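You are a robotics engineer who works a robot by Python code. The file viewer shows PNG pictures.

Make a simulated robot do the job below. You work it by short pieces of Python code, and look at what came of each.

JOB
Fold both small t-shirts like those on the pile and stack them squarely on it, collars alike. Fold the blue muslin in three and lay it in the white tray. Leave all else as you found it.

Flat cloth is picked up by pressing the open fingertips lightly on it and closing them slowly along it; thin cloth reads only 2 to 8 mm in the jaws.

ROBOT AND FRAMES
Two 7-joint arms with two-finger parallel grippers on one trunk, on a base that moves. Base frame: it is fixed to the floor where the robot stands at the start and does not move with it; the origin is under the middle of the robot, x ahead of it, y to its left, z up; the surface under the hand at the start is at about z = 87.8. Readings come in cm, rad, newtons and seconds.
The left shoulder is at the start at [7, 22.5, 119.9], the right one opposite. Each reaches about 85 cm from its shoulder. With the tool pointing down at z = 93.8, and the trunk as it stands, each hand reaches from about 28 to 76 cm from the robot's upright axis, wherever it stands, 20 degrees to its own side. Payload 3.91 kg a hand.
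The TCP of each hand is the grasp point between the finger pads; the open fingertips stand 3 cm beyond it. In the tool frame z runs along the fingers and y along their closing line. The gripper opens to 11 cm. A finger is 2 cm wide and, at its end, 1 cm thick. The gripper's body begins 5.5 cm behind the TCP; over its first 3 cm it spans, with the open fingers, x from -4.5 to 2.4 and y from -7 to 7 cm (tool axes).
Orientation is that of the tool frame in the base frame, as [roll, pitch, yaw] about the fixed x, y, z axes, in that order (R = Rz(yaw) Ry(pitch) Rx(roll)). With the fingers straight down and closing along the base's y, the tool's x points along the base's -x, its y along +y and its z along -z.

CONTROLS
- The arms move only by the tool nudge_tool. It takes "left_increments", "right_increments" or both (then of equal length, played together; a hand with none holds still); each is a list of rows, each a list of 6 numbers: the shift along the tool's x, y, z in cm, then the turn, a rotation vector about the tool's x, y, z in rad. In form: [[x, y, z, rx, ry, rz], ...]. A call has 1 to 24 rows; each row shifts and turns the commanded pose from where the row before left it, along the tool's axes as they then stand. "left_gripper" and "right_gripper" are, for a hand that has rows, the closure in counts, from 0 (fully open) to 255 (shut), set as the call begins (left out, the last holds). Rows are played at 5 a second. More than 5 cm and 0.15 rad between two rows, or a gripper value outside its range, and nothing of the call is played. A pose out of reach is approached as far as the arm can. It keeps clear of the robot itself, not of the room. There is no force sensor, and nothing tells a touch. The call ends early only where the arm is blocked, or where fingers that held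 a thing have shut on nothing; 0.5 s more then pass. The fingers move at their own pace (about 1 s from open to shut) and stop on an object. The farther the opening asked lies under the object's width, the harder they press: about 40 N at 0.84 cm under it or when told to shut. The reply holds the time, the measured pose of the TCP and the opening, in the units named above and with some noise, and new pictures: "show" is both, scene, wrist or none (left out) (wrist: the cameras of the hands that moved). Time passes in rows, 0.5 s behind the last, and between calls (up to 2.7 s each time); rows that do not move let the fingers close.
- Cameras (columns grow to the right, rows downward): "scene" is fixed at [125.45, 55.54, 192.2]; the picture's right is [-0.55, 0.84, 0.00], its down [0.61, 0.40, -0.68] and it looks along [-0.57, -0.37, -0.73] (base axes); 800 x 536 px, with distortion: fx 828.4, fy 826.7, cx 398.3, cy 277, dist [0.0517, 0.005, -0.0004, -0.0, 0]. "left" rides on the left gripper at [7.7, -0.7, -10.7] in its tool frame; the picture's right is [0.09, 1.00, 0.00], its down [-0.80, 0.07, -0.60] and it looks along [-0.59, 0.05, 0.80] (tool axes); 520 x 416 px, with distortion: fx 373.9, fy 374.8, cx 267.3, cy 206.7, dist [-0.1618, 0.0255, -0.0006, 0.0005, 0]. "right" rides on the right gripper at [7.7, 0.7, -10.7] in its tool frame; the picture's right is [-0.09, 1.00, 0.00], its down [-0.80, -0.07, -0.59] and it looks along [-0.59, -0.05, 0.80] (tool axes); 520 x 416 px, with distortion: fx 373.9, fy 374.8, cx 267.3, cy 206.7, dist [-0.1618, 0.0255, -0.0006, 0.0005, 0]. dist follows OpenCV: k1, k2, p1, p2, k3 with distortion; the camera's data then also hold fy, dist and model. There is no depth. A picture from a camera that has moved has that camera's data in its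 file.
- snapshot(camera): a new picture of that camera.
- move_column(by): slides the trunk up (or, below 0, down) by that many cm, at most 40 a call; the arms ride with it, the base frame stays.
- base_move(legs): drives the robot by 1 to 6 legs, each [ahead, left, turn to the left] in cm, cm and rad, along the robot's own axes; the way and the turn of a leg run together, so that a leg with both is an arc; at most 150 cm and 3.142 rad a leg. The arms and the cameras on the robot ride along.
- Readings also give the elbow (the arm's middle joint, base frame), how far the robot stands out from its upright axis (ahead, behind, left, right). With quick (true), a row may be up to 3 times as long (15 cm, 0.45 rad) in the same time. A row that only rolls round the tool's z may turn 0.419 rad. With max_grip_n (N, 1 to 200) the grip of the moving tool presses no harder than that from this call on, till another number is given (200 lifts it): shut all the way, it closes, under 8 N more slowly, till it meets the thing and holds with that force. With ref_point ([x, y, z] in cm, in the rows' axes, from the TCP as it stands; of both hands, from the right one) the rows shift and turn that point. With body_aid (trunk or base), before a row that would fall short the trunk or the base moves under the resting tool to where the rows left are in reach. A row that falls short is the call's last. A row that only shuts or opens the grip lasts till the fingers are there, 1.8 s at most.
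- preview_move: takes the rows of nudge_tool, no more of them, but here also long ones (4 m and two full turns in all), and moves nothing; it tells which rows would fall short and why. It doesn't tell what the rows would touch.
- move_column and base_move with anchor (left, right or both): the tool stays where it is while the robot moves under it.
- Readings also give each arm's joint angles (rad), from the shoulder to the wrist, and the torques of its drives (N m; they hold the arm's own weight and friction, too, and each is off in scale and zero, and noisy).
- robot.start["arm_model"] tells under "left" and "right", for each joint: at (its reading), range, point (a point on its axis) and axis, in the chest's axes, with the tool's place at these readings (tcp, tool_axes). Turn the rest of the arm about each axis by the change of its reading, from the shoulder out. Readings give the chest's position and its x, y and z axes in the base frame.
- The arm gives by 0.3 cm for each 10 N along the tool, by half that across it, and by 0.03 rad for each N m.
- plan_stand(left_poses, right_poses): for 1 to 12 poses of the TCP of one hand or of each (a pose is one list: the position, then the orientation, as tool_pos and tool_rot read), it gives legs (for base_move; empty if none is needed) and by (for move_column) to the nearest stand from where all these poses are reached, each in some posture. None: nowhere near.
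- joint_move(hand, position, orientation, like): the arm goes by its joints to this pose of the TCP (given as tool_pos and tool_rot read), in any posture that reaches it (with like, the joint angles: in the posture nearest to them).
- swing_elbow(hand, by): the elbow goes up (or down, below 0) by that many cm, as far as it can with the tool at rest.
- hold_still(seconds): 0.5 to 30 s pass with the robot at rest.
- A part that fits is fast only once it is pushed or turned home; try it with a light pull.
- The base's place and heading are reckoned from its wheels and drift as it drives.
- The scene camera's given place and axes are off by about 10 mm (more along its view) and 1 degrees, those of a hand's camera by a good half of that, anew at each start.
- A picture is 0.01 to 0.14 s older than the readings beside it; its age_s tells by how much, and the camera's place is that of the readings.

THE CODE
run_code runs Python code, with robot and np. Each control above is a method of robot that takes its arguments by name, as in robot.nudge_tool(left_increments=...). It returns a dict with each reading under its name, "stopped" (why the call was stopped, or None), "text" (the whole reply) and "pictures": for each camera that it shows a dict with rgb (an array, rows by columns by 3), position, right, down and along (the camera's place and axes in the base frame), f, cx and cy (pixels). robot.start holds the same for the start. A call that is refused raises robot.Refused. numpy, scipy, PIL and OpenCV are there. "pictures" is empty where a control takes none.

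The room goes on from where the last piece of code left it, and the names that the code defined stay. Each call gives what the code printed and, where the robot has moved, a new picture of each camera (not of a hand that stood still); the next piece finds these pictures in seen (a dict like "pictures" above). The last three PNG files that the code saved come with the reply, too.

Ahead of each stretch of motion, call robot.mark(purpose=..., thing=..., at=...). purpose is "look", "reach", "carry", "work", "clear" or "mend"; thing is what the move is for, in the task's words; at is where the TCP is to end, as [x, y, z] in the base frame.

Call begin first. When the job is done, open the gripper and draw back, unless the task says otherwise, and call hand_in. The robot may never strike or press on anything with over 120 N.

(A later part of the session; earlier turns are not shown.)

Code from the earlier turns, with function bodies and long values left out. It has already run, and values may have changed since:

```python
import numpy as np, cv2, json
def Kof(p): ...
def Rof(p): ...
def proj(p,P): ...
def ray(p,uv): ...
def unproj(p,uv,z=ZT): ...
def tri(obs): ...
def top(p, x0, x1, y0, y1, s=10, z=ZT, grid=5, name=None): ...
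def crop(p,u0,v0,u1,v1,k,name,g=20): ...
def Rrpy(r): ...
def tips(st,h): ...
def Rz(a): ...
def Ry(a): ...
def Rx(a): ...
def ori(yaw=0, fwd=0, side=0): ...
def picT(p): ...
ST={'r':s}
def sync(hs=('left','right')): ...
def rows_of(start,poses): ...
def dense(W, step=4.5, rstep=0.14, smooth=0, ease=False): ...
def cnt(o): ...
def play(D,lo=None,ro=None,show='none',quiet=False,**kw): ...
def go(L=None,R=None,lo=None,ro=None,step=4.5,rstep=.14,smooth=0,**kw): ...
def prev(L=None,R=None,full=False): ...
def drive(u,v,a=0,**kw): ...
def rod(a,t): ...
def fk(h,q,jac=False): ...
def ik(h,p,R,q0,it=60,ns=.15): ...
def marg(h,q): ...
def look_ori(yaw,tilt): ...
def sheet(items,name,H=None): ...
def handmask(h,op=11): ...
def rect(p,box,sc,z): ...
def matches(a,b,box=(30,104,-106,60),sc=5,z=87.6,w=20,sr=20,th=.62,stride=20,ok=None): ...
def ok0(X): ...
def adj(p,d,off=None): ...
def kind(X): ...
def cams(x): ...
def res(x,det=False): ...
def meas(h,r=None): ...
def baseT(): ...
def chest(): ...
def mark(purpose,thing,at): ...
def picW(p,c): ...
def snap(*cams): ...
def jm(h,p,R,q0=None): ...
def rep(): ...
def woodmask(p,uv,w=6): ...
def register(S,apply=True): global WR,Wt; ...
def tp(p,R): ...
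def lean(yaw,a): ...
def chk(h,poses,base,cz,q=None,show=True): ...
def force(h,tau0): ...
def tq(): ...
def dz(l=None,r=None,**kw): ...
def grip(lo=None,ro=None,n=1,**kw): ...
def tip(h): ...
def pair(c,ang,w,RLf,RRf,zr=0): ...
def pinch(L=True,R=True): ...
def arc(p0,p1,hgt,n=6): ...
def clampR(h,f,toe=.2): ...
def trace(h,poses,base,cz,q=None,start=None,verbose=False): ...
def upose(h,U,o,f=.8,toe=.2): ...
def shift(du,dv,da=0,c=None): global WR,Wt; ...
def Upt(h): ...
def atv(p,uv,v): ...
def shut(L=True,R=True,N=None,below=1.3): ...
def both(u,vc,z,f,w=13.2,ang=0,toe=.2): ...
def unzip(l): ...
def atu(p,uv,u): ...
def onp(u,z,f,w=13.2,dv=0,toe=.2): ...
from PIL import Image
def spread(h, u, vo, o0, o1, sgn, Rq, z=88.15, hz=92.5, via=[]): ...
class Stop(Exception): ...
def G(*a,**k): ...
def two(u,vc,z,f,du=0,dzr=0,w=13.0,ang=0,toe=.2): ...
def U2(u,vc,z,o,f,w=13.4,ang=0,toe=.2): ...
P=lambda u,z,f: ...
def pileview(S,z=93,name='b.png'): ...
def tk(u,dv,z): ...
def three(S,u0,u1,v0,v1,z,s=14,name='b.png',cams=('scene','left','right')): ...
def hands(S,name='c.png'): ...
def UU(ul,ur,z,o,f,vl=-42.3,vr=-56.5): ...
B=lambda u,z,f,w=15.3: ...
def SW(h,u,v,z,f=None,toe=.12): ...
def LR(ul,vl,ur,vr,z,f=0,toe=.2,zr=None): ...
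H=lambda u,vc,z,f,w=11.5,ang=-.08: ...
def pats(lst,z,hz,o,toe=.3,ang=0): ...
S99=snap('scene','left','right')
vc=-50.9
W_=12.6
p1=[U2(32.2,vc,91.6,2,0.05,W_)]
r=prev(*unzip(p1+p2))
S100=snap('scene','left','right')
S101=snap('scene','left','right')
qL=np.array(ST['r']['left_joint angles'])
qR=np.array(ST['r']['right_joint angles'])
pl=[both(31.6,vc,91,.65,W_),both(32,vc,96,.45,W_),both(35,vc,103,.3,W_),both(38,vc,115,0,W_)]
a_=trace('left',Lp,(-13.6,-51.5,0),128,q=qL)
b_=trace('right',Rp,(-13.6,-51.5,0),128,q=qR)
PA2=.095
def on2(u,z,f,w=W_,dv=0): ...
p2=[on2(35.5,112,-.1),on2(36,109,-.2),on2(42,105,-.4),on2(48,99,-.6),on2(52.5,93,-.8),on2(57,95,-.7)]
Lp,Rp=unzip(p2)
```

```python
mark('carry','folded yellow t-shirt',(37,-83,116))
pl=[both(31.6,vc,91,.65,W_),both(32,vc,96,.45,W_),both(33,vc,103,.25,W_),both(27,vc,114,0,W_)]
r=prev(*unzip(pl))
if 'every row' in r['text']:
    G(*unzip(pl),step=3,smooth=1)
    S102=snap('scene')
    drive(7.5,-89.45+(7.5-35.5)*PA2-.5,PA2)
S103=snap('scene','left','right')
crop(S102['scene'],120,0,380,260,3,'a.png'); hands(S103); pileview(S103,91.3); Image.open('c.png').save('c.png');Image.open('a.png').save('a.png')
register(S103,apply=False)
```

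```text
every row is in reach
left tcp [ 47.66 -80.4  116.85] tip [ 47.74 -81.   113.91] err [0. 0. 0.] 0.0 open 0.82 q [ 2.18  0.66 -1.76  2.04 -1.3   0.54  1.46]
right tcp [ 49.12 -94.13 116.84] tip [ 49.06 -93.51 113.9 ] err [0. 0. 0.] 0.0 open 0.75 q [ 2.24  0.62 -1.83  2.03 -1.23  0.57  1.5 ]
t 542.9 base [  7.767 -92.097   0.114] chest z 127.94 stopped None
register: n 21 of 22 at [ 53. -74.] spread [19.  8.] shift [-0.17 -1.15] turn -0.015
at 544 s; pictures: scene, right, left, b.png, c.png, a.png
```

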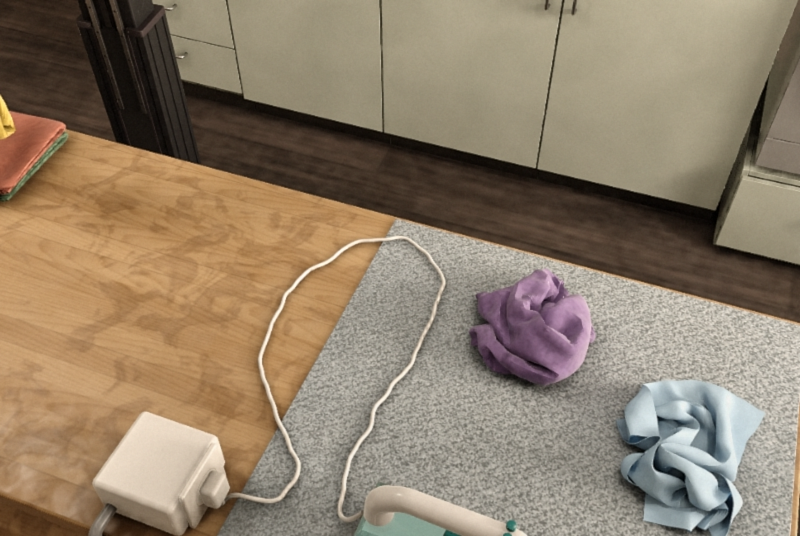

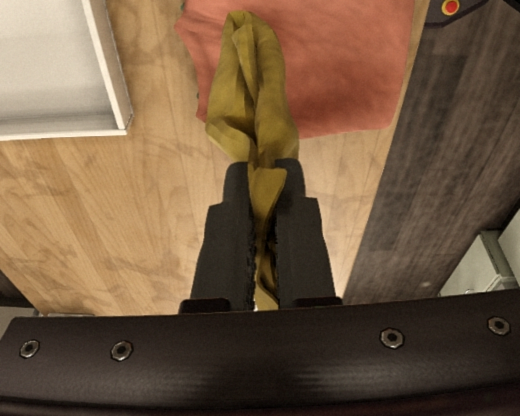

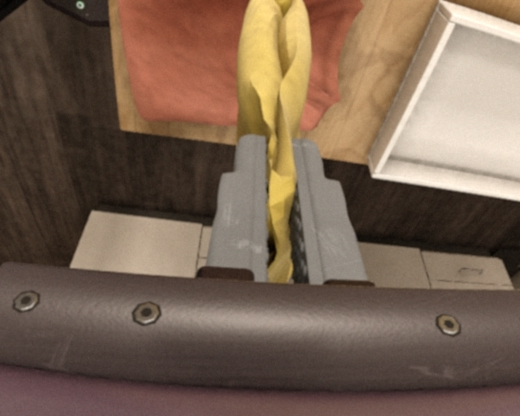

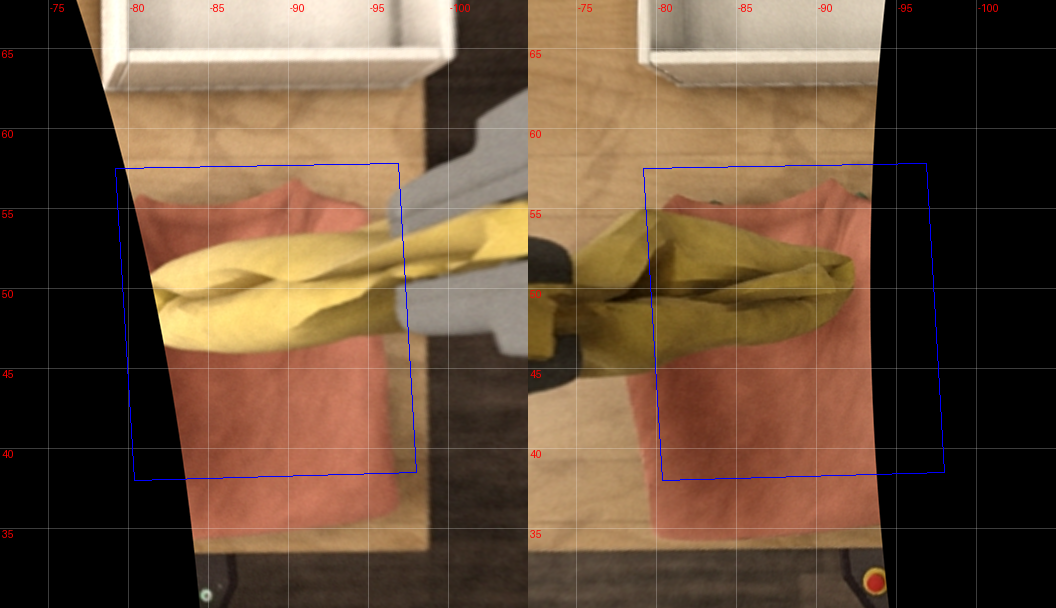

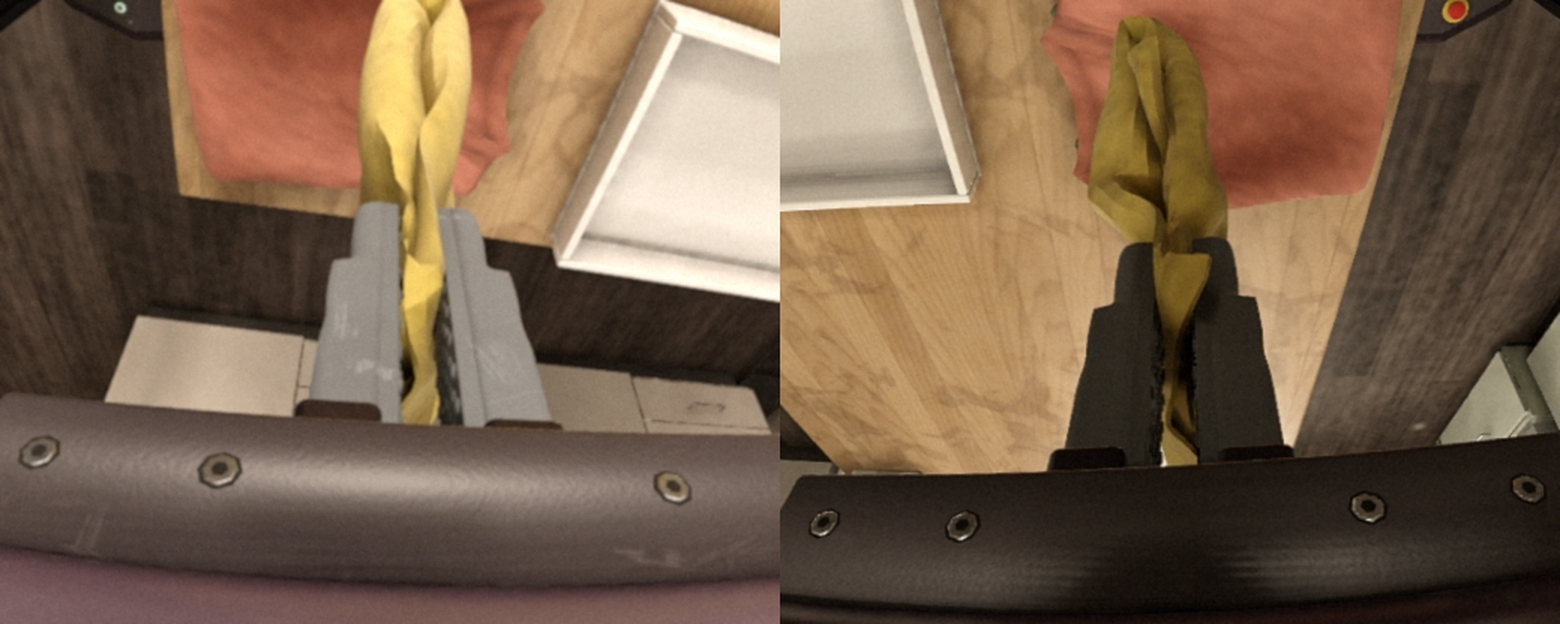

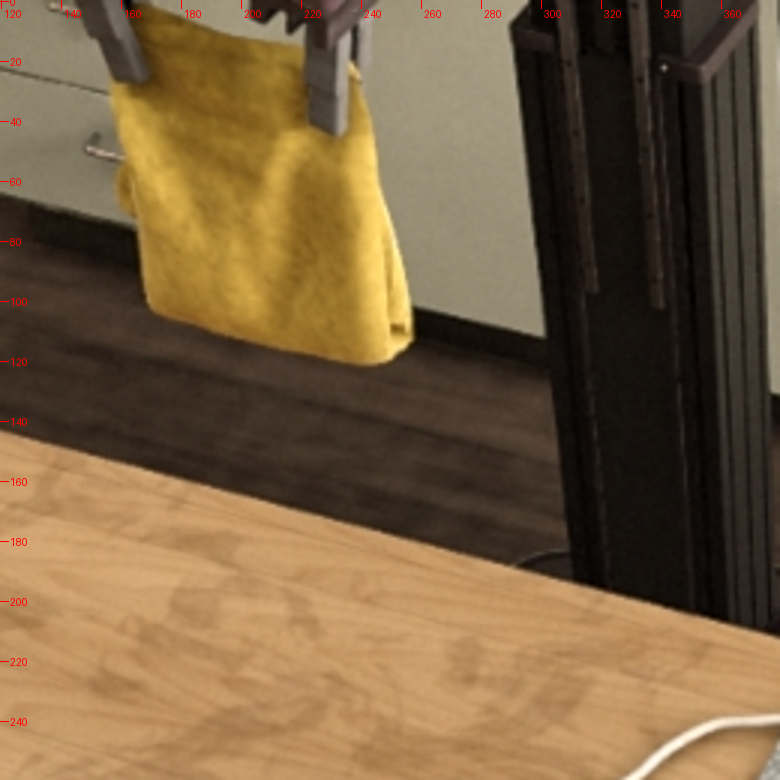

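```python
register(S103,apply=True); rep()
print('collar R',tri([(S103['left'],(339,100)),(S103['right'],(175,26))]))
print('collar L',tri([(S103['left'],(363,5)),(S103['right'],(197,119))]))
for nm,c,uv in [('near-right','left',(141,119)),('far-right','left',(313,129)),('near-left','right',(392,127)),('left mid','right',(300,139))]:
    print(nm,unproj(S103[c],np.array([uv],float),91.0).round(2))
for uv,v_ in [((251,120),-42.5),((171,102),-59)]: print(uv,atv(S102['scene'],uv,v_))
print(tri([(S103['left'],(282,8)),(S103['scene'],(11,133))]))
print(unproj(S103['right'],np.array([(240,10)],float),98.5))
```

```text
register: n 21 of 22 at [ 53. -74.] spread [19.  8.] shift [-0.17 -1.15] turn -0.015
left tcp [ 47.39 -81.47 116.85] tip [ 47.47 -82.07 113.91] err [-0.  0.  0.] 0.0 open 0.82 q [ 2.18  0.66 -1.76  2.04 -1.3   0.54  1.46]
right tcp [ 48.65 -95.22 116.84] tip [ 48.59 -94.6  113.9 ] err [-0. -0.  0.] 0.0 open 0.75 q [ 2.24  0.62 -1.83  2.03 -1.23  0.57  1.5 ]
t 542.9 base [  7.328 -92.572   0.099] chest z 127.94 stopped None
collar R (array([ 56.42038519, -92.09924257,  90.80484204]), [0.10545065246787018, 0.10545065246788314])
collar L (array([ 55.51240272, -81.95039774,  91.20888328]), [0.09062396721835275, 0.09062396721836033])
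near-right [[ 35.58 -98.04  91.  ]]
far-right [[ 54.73 -96.17  91.  ]]
near-left [[ 33.61 -80.67  91.  ]]
left mid [[ 44.03 -78.93  91.  ]]
(251, 120) [[ 28.74 -42.5   98.96]]
(171, 102) [[ 28.95 -59.    98.64]]
(array([ 47.55034912, -80.58896464,  98.72131849]), [0.6521758643695446, 0.6521758643695368])
[[ 49.84034029 -96.04497246  98.5       ]]
at 544 s; pictures: none, as the robot has not moved
```

```python
PA2=.105
def on2(u,z,f,w=W_,dv=0): return both(u,-89.3+(u-34.6)*PA2+dv,z,f,w,PA2)
mark('carry','folded yellow t-shirt',(52,-81,95))
p=[on2(40,110.5,0),on2(35.2,108,-.1),on2(35.9,106.5,-.15),on2(39,105.5,-.3),on2(43.3,102.7,-.5),on2(47.2,98.6,-.65),on2(49.7,94.8,-.76),on2(50.6,93.0,-.78)]
w=[on2(50.8,94,-.76),on2(55,99,-.6)]
r=prev(*unzip(p+w))
if 'every row' in r['text']: G(*unzip(p),step=[3.5,3,1.2,1.6,2,2,1.8,1.2],smooth=1)
S104=snap('scene','left','right')
hands(S104); crop(S104['scene'],0,60,110,220,6,'a.png'); rep()
```

```text
every row is in reach
left tcp [ 51.79 -80.35  95.27] tip [ 49.79 -81.17  93.19] err [-0.15  0.19  0.18] 0.007 open 0.88 q [ 1.7   0.03 -2.44  1.03 -1.21  1.31  0.91]
right tcp [ 53.32 -94.05  95.24] tip [ 51.21 -93.68  93.14] err [-0.06  0.21  0.15] 0.005 open 0.75 q [ 1.7  -0.02 -2.47  1.   -1.16  1.33  0.96]
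t 548.9 base [  7.318 -92.569   0.099] chest z 127.92 stopped None
at 549 s; pictures: scene, right, left, c.png, a.png
```

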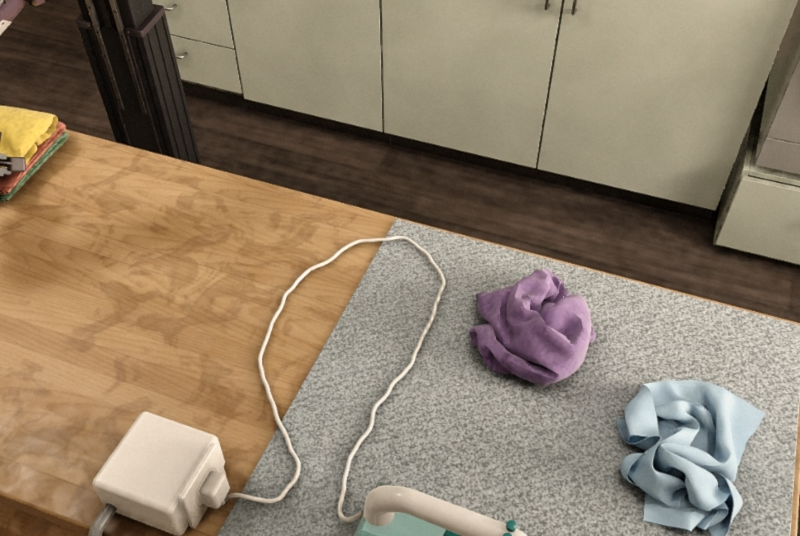

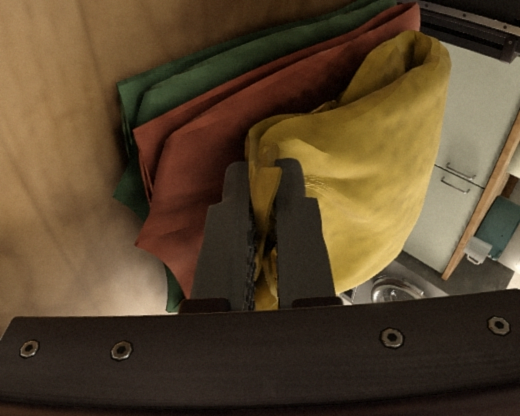

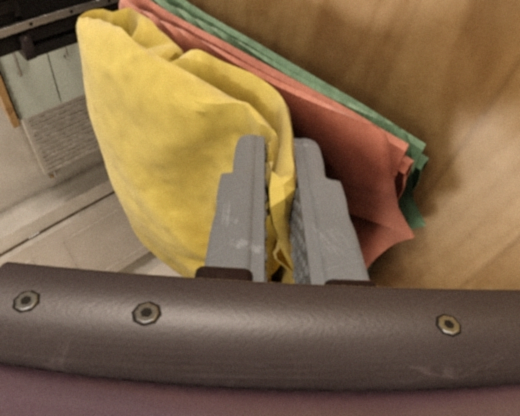

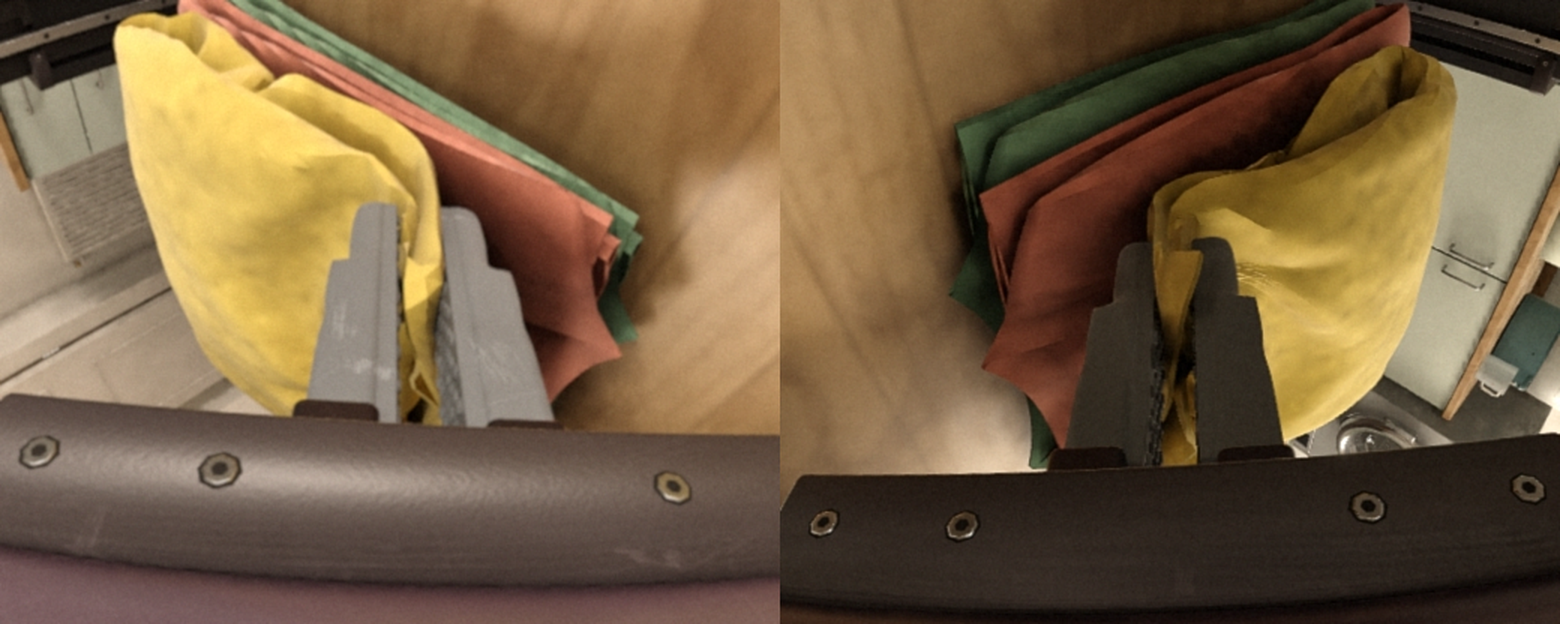

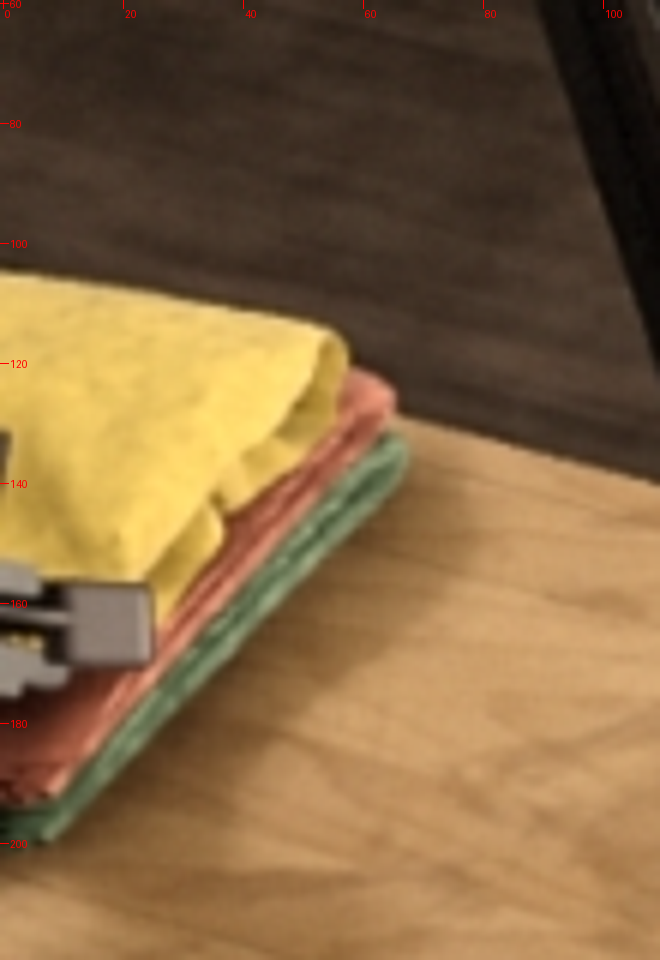

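```python
rep()
```

```text
left tcp [ 51.79 -80.35  95.27] tip [ 49.79 -81.17  93.19] err [-0.15  0.19  0.18] 0.007 open 0.88 q [ 1.7   0.03 -2.44  1.03 -1.21  1.31  0.91]
right tcp [ 53.32 -94.05  95.24] tip [ 51.21 -93.68  93.14] err [-0.06  0.21  0.15] 0.005 open 0.75 q [ 1.7  -0.02 -2.47  1.   -1.16  1.33  0.96]
t 548.9 base [  7.318 -92.569   0.099] chest z 127.92 stopped None
at 549 s; pictures: none, as the robot has not moved
```

```python
mark('clear','yellow t-shirt',(56,-83,106))
a=on2(50.8,94,-.76)
play({'left':[a[0],a[0]],'right':[a[1],a[1]]},3.6,3.6,max_grip_n=200)
G(*unzip([on2(55,99,-.6),on2(53,106,-.25),on2(50,108,-.05)]),step=3.5,smooth=1)
rep()
S105=snap(); pileview(S105,93); hands(S105); crop(S105['scene'],0,60,200,220,5,'a.png')
```

```text
left tcp [ 52.09 -80.34  96.17] tip [ 50.14 -81.14  94.04] err [-0.    0.19  0.04] 0.003 open 3.6 q [ 1.73  0.06 -2.41  1.06 -1.22  1.27  0.92]
right tcp [ 53.56 -94.06  96.2 ] tip [ 51.48 -93.7   94.07] err [0.02 0.18 0.07] 0.007 open 3.57 q [ 1.73 -0.   -2.44  1.03 -1.18  1.31  0.96]
t 550.1 base [  7.328 -92.572   0.099] chest z 127.9 stopped None
left tcp [ 49.14 -80.6  111.02] tip [ 49.06 -81.22 108.09] err [-0.28  0.21  0.08] 0.005 open 3.6 q [ 2.13  0.62 -1.93  1.97 -1.16  0.49  1.42]
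right tcp [ 50.68 -94.32 111.02] tip [ 50.48 -93.75 108.08] err [-0.19  0.2   0.08] 0.003 open 3.57 q [ 2.13  0.56 -1.93  1.94 -1.14  0.5   1.43]
t 552.5 base [  7.328 -92.572   0.099] chest z 127.86 stopped None
at 553 s; pictures: scene, right, left, b.png, c.png, a.png
```

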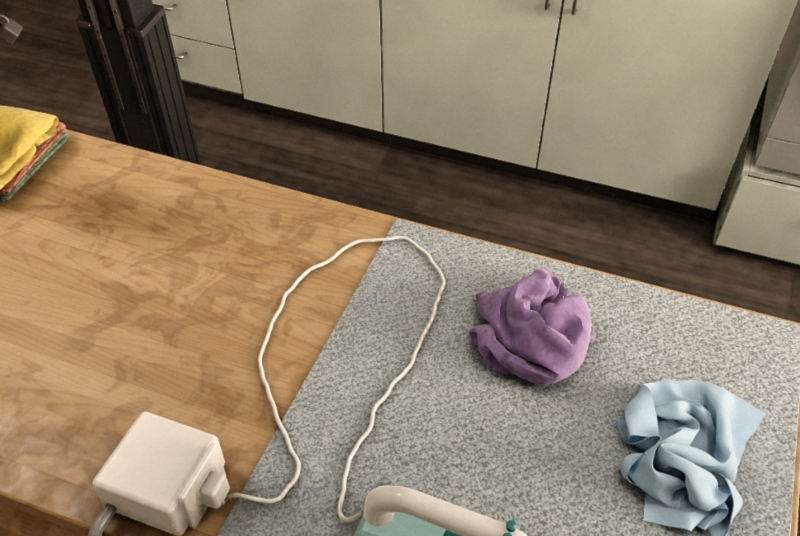

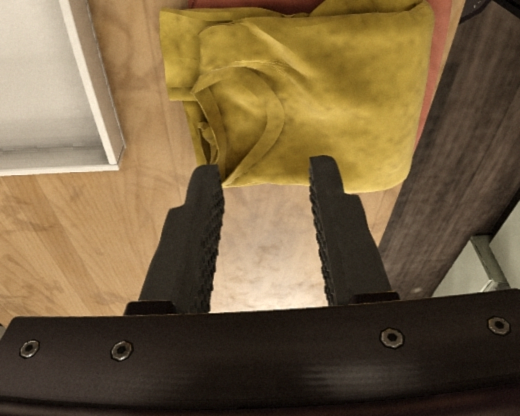

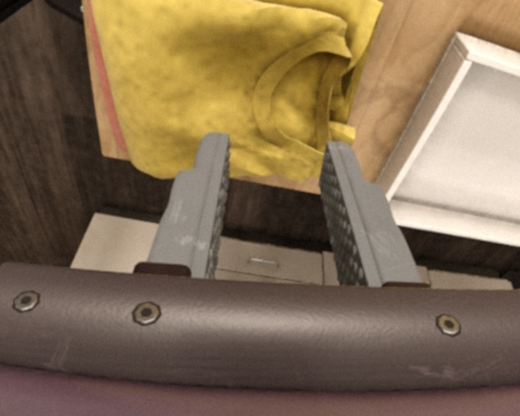

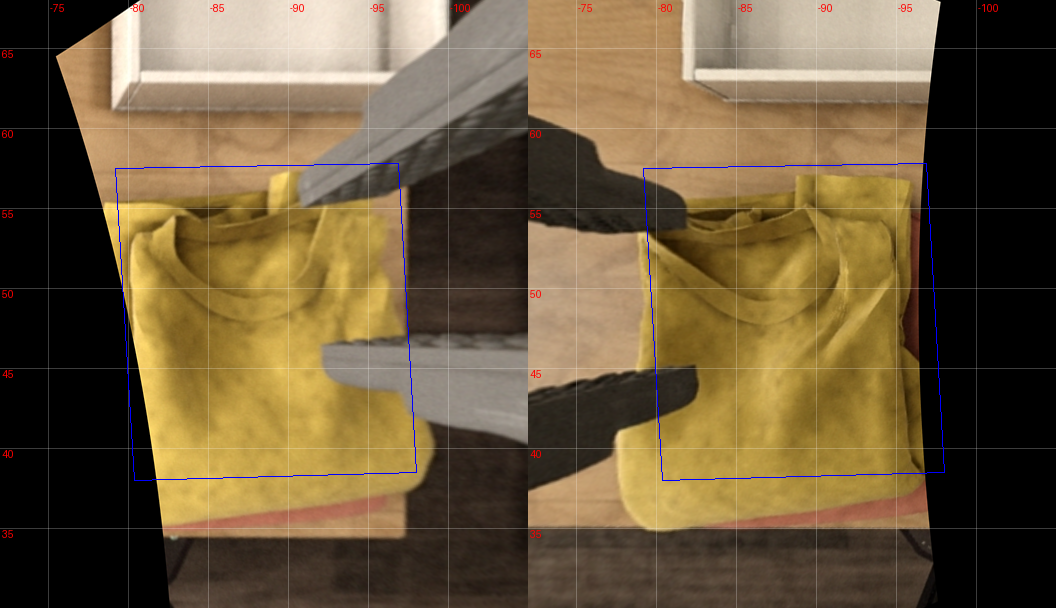

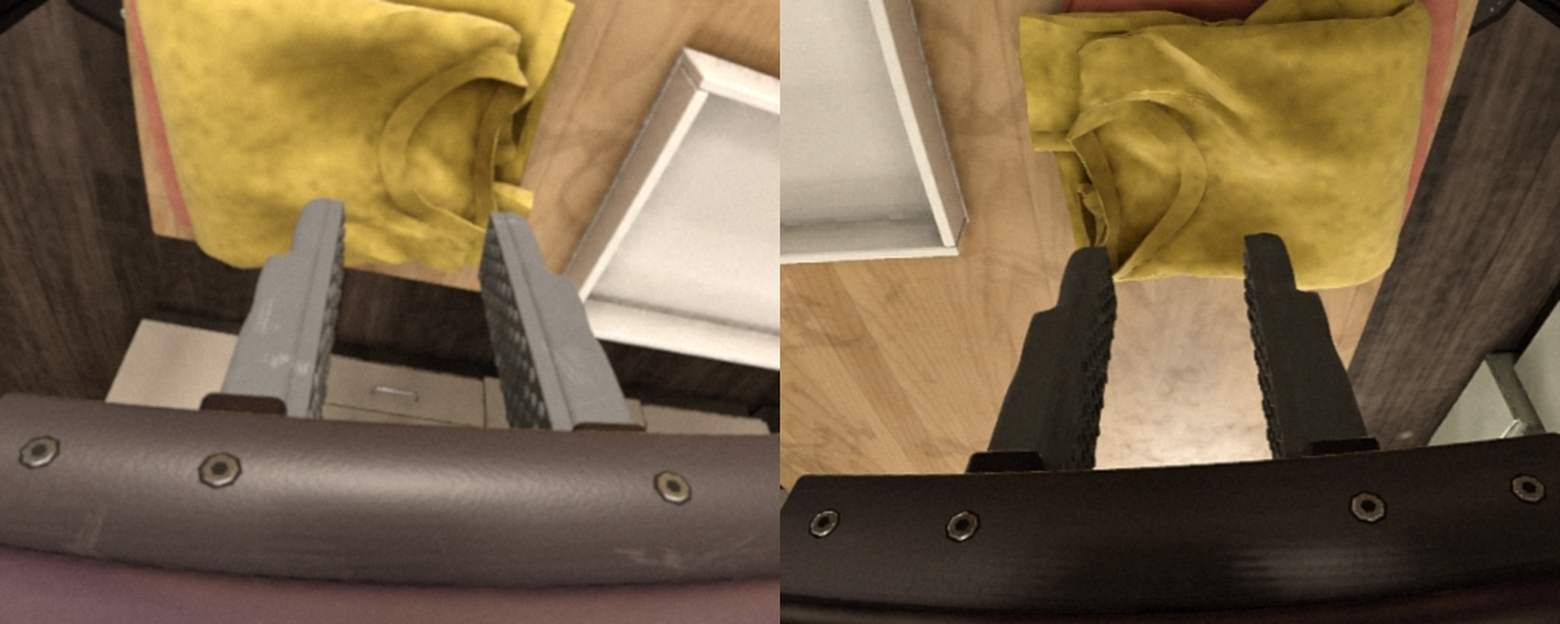

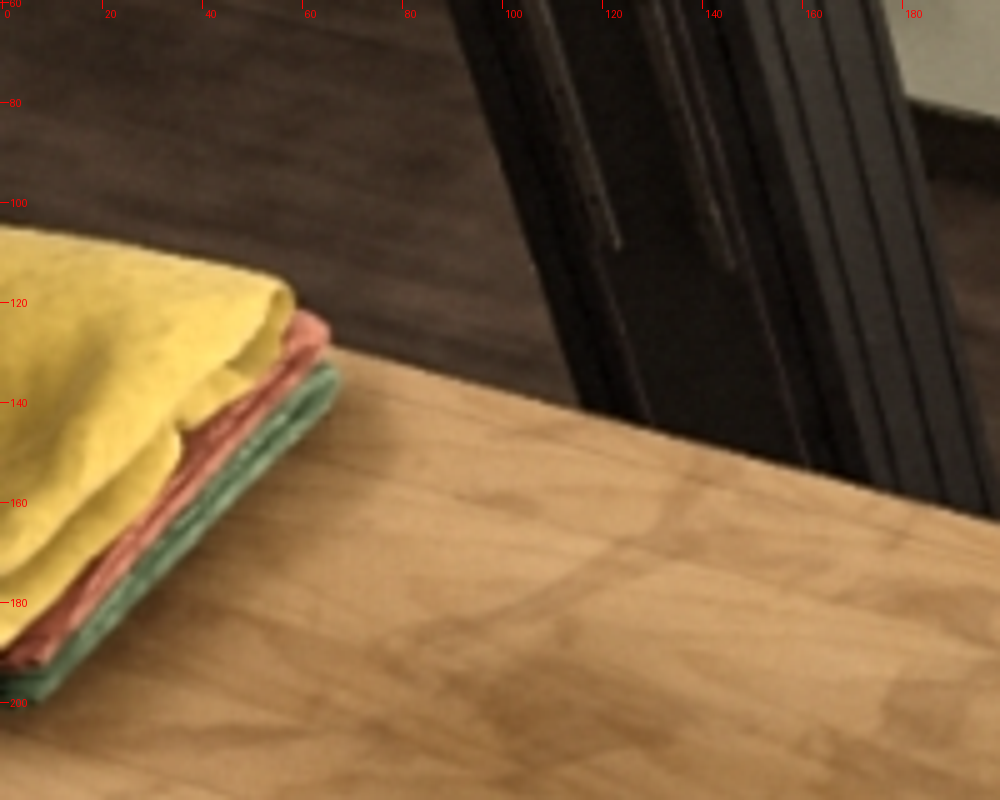

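```python
mark('work','yellow t-shirt',(40,-83,96))
def cl(u,w,dv=0):
    c=np.array([u,-89.3+(u-34.6)*PA2+dv]);d=np.array([-np.sin(PA2),np.cos(PA2)])*w/2
    return (*(c+d),*(c-d))
pats([cl(40,11.5),cl(46,10.5),cl(51.5,11.5)],93.0,98.5,5.5,toe=.3,ang=PA2)
mark('clear','yellow t-shirt',(46,-76,116))
G(*unzip([on2(47,114,0,w=22)]),step=4.5)
rep()
S106=snap(); pileview(S106,93); hands(S106); crop(S106['scene'],0,60,200,220,5,'a.png')
```

```text
Traceback (most recent call last):
  File "code158", line 6, in <module>
    pats([cl(40,11.5),cl(46,10.5),cl(51.5,11.5)],93.0,98.5,5.5,toe=.3,ang=PA2)
    ~~~~^^^^^^^^^^^^^^^^^^^^^^^^^^^^^^^^^^^^^^^^^^^^^^^^^^^^^^^^^^^^^^^^^^^^^^
  File "code149", line 12, in pats
    if not play({'left':Lp,'right':Rp},quiet=True): raise Stop('pat')
           ~~~~^^^^^^^^^^^^^^^^^^^^^^^^^^^^^^^^^^^
  File "code4", line 65, in play
    r=robot.nudge_tool(**a,**kw); ST['r']=r
Refused: row 4 steps farther than a row can; nothing moved
at 555 s; pictures: scene, right, left
```

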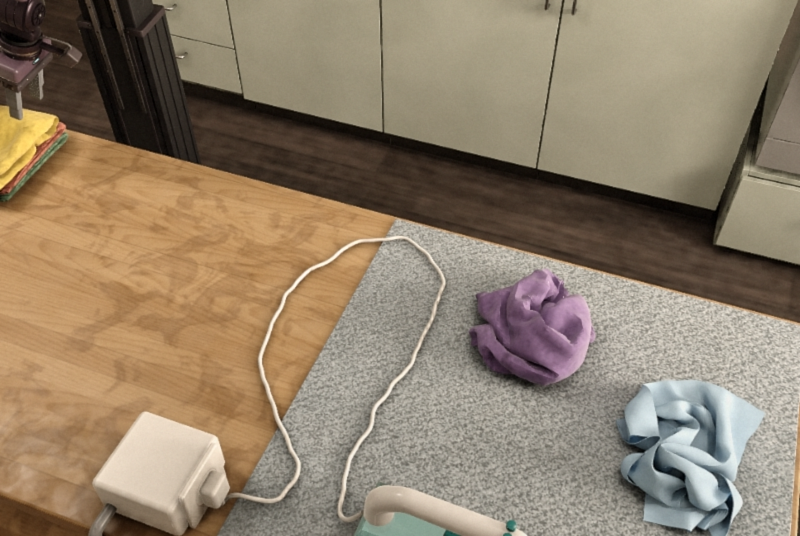

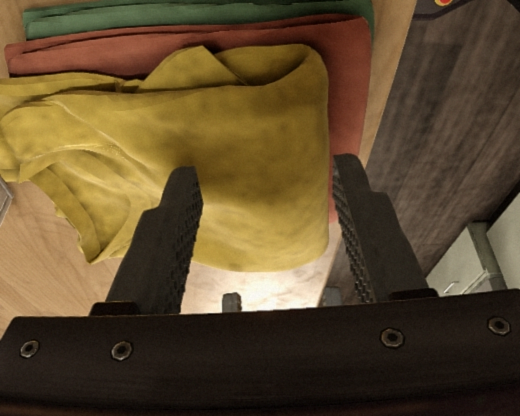

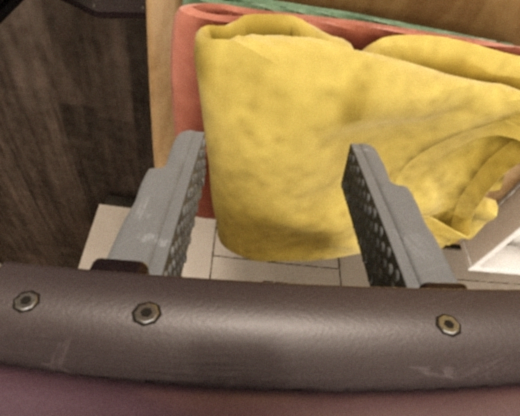

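```python
S106=snap(); hands(S106)
p=S106['right']
for n,uv,z in [('pile near right',(371,22),91.0),('pile near',(360,150),91.0),('y near right',(322,50),93),('y near',(328,150),93),('y near left',(325,255),93),('y right edge',(210,45),91.8),('y right edge2',(60,73),91.8),('pile right edge',(210,27),91.2),('pile far right',(8,55),91.2)]:
    print(n,unproj(p,uv,z).round(1))
p=S106['left']
for n,uv,z in [('pile near left',(178,8),91.0),('pile near',(173,150),91.0),('y near left',(198,35),93),('y near',(207,150),93),('y near right',(220,245),93),('y left edge',(270,13),91.8),('y left edge2',(440,35),91.8),('pile left',(340,22),91.2)]:
    print(n,unproj(p,uv,z).round(1))
```

```text
pile near right [[ 35.1 -97.6  91. ]]
pile near [[ 33.9 -88.6  91. ]]
y near right [[ 37.8 -97.1  93. ]]
y near [[ 36.6 -90.6  93. ]]
y near left [[ 35. -78.  93.]]
y right edge [[ 43.1 -96.6  91.8]]
y right edge2 [[ 51.2 -95.5  91.8]]
pile right edge [[ 43.1 -97.3  91.2]]
pile far right [[ 54.2 -96.5  91.2]]
pile near left [[ 34.2 -80.9  91. ]]
pile near [[ 34.  -90.8  91. ]]
y near left [[ 35.5 -81.1  93. ]]
y near [[ 36.4 -88.3  93. ]]
y near right [[ 38.1 -99.2  93. ]]
y left edge [[ 38.6 -80.   91.8]]
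y left edge2 [[ 46.9 -79.2  91.8]]
pile left [[ 42.1 -80.   91.2]]
at 555 s; pictures: c.png
```

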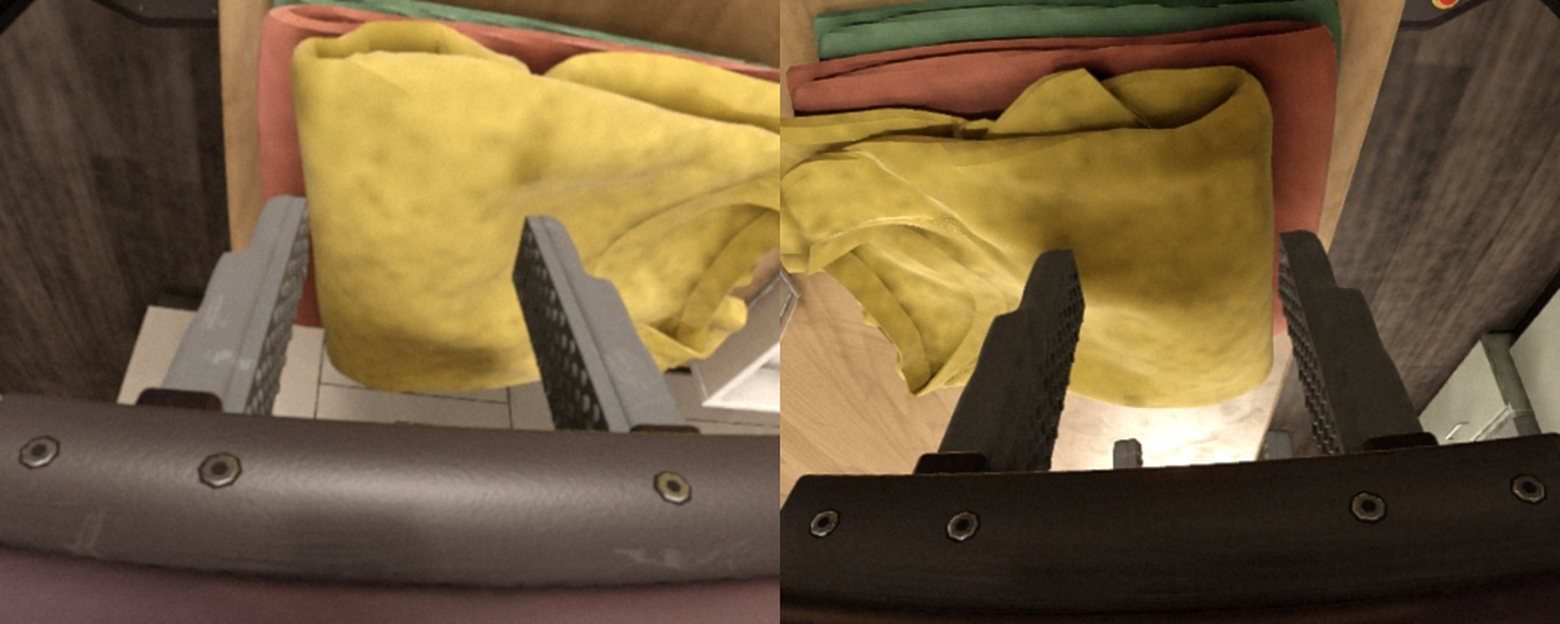

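```python
Z=Rz(PA2)
def PP(a,zz,toe=.3,Z=Z): return (tp((a[0],a[1],zz),Z@clampR('left',0,toe)),tp((a[2],a[3],zz),Z@clampR('right',0,toe)))
D=[PP(cl(41,11.5),95.3),PP(cl(41,11.5),93.0),PP(cl(41,11.5),93.0),PP(cl(41,11.5),97.2),PP(cl(44,11),97.8),PP(cl(46.7,10.5),97.2),PP(cl(46.7,10.5),94.5),PP(cl(46.7,10.5),92.75),PP(cl(46.7,10.5),92.75),
   PP(cl(46.1,10.5),92.75),PP(cl(45.5,10.5),92.75),PP(cl(45.5,10.5),92.75),PP(cl(45.5,10.5),97.3),PP(cl(50,11.5),98),PP(cl(50,11.5),95),PP(cl(50,11.5),93.0),PP(cl(50,11.5),93.0),PP(cl(50,11.5),97.5)]
Lp,Rp=unzip(D); assert play({'left':Lp,'right':Rp},quiet=True)
mark('clear','yellow t-shirt',(46,-76,116))
G(*unzip([on2(47,114,0,w=22)]),step=4.5)
rep()
S107=snap(); pileview(S107,93); hands(S107); crop(S107['scene'],0,60,200,220,5,'a.png')
```

```text
left tcp [ 45.77 -76.15 116.89] tip [ 45.83 -76.75 113.95] err [-0.01  0.32 -0.05] 0.006 open 5.51 q [ 2.34  0.8  -1.93  2.12 -1.25  0.6   1.39]
right tcp [ 48.17 -99.21 116.99] tip [ 48.1  -98.63 114.05] err [-0.04  0.32  0.05] 0.006 open 5.47 q [ 2.31  0.74 -1.9   2.1  -1.24  0.6   1.41]
t 560.5 base [  7.318 -92.569   0.099] chest z 128.03 stopped None
at 560 s; pictures: scene, right, left, b.png, c.png, a.png
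```

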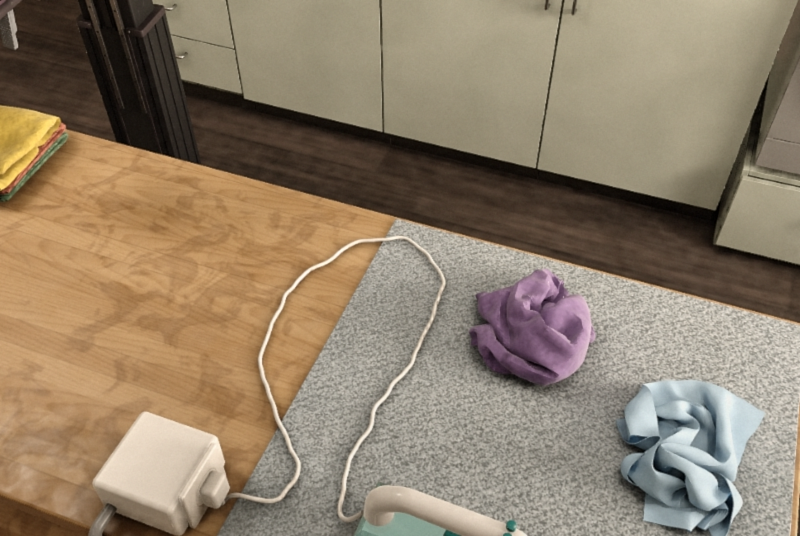

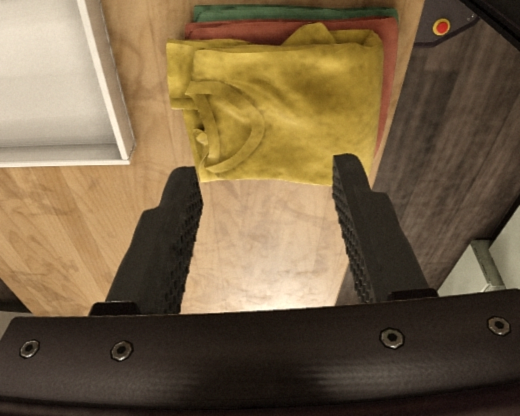

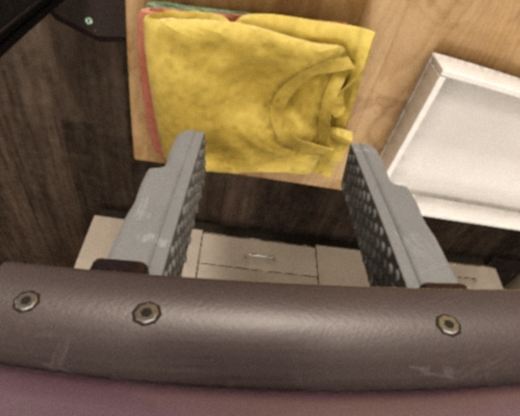

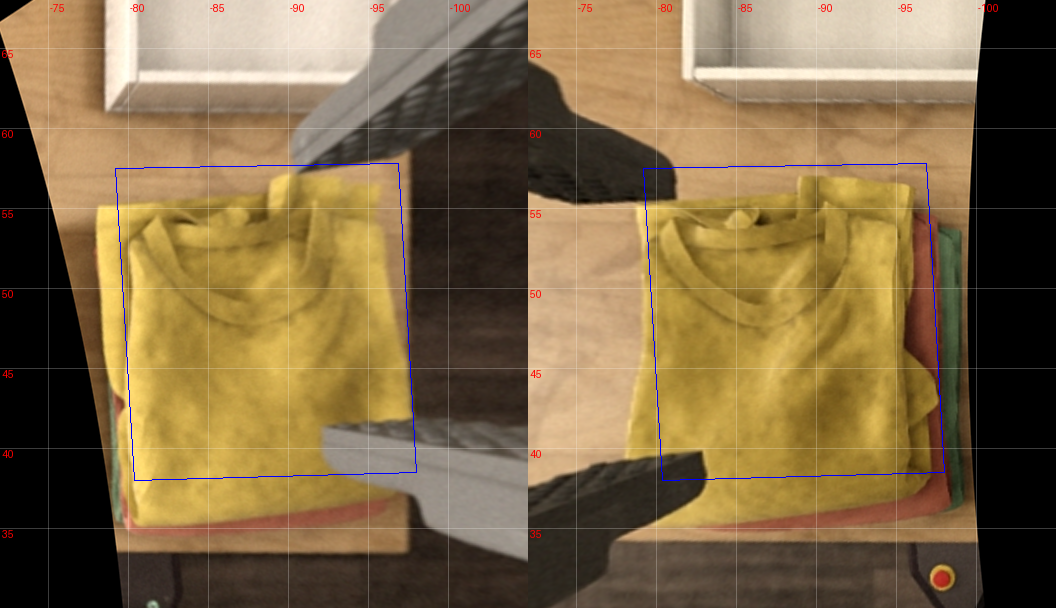

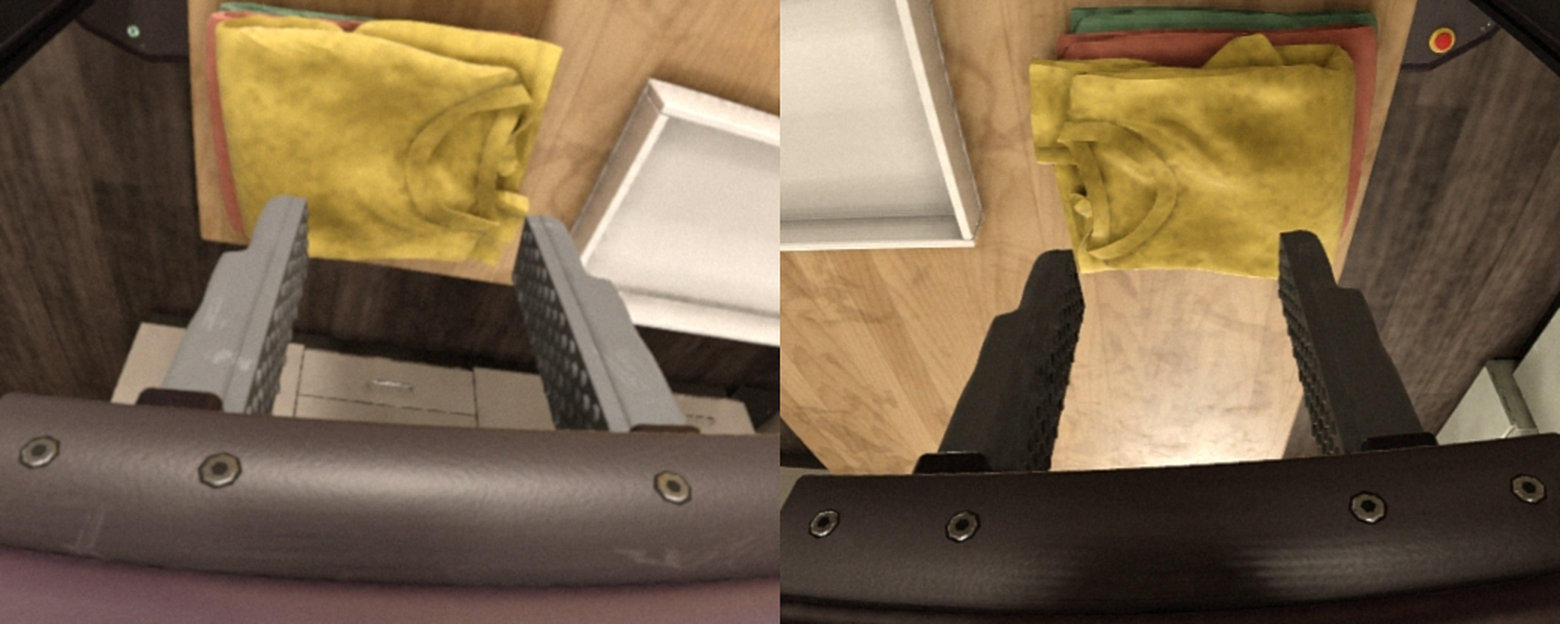

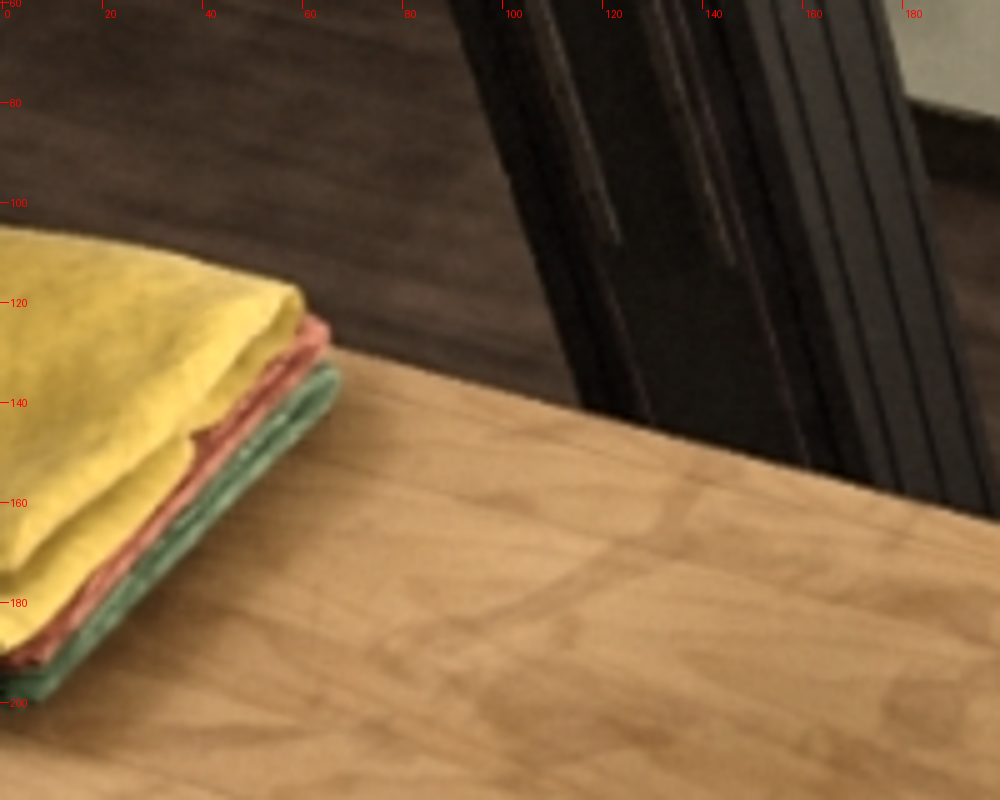

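```python
mark('reach','purple t-shirt',(46,28,117))
drive(6,17,0)
S108=snap(); register(S108); hands(S108)
crop(S108['scene'],450,250,620,400,6,'a.png')
three(S108,30,65,0,35,91,s=15)
```

```text
left tcp [ 45.77  27.39 116.86] tip [ 45.77  26.78 113.92] err [0. 0. 0.] 0.0 open 5.51 q [ 2.34  0.8  -1.93  2.13 -1.25  0.6   1.39]
right tcp [ 46.11   4.18 117.01] tip [ 46.1    4.76 114.07] err [0. 0. 0.] 0.0 open 5.47 q [ 2.31  0.74 -1.9   2.1  -1.24  0.6   1.41]
t 566.4 base [ 6.24  14.454  0.007] chest z 128.03 stopped None
register: n 103 of 131 at [57. 25.] spread [12. 15.] shift [0.18 0.19] turn -0.003
at 566 s; pictures: scene, right, left, _left.png, _right.png, b.png
```

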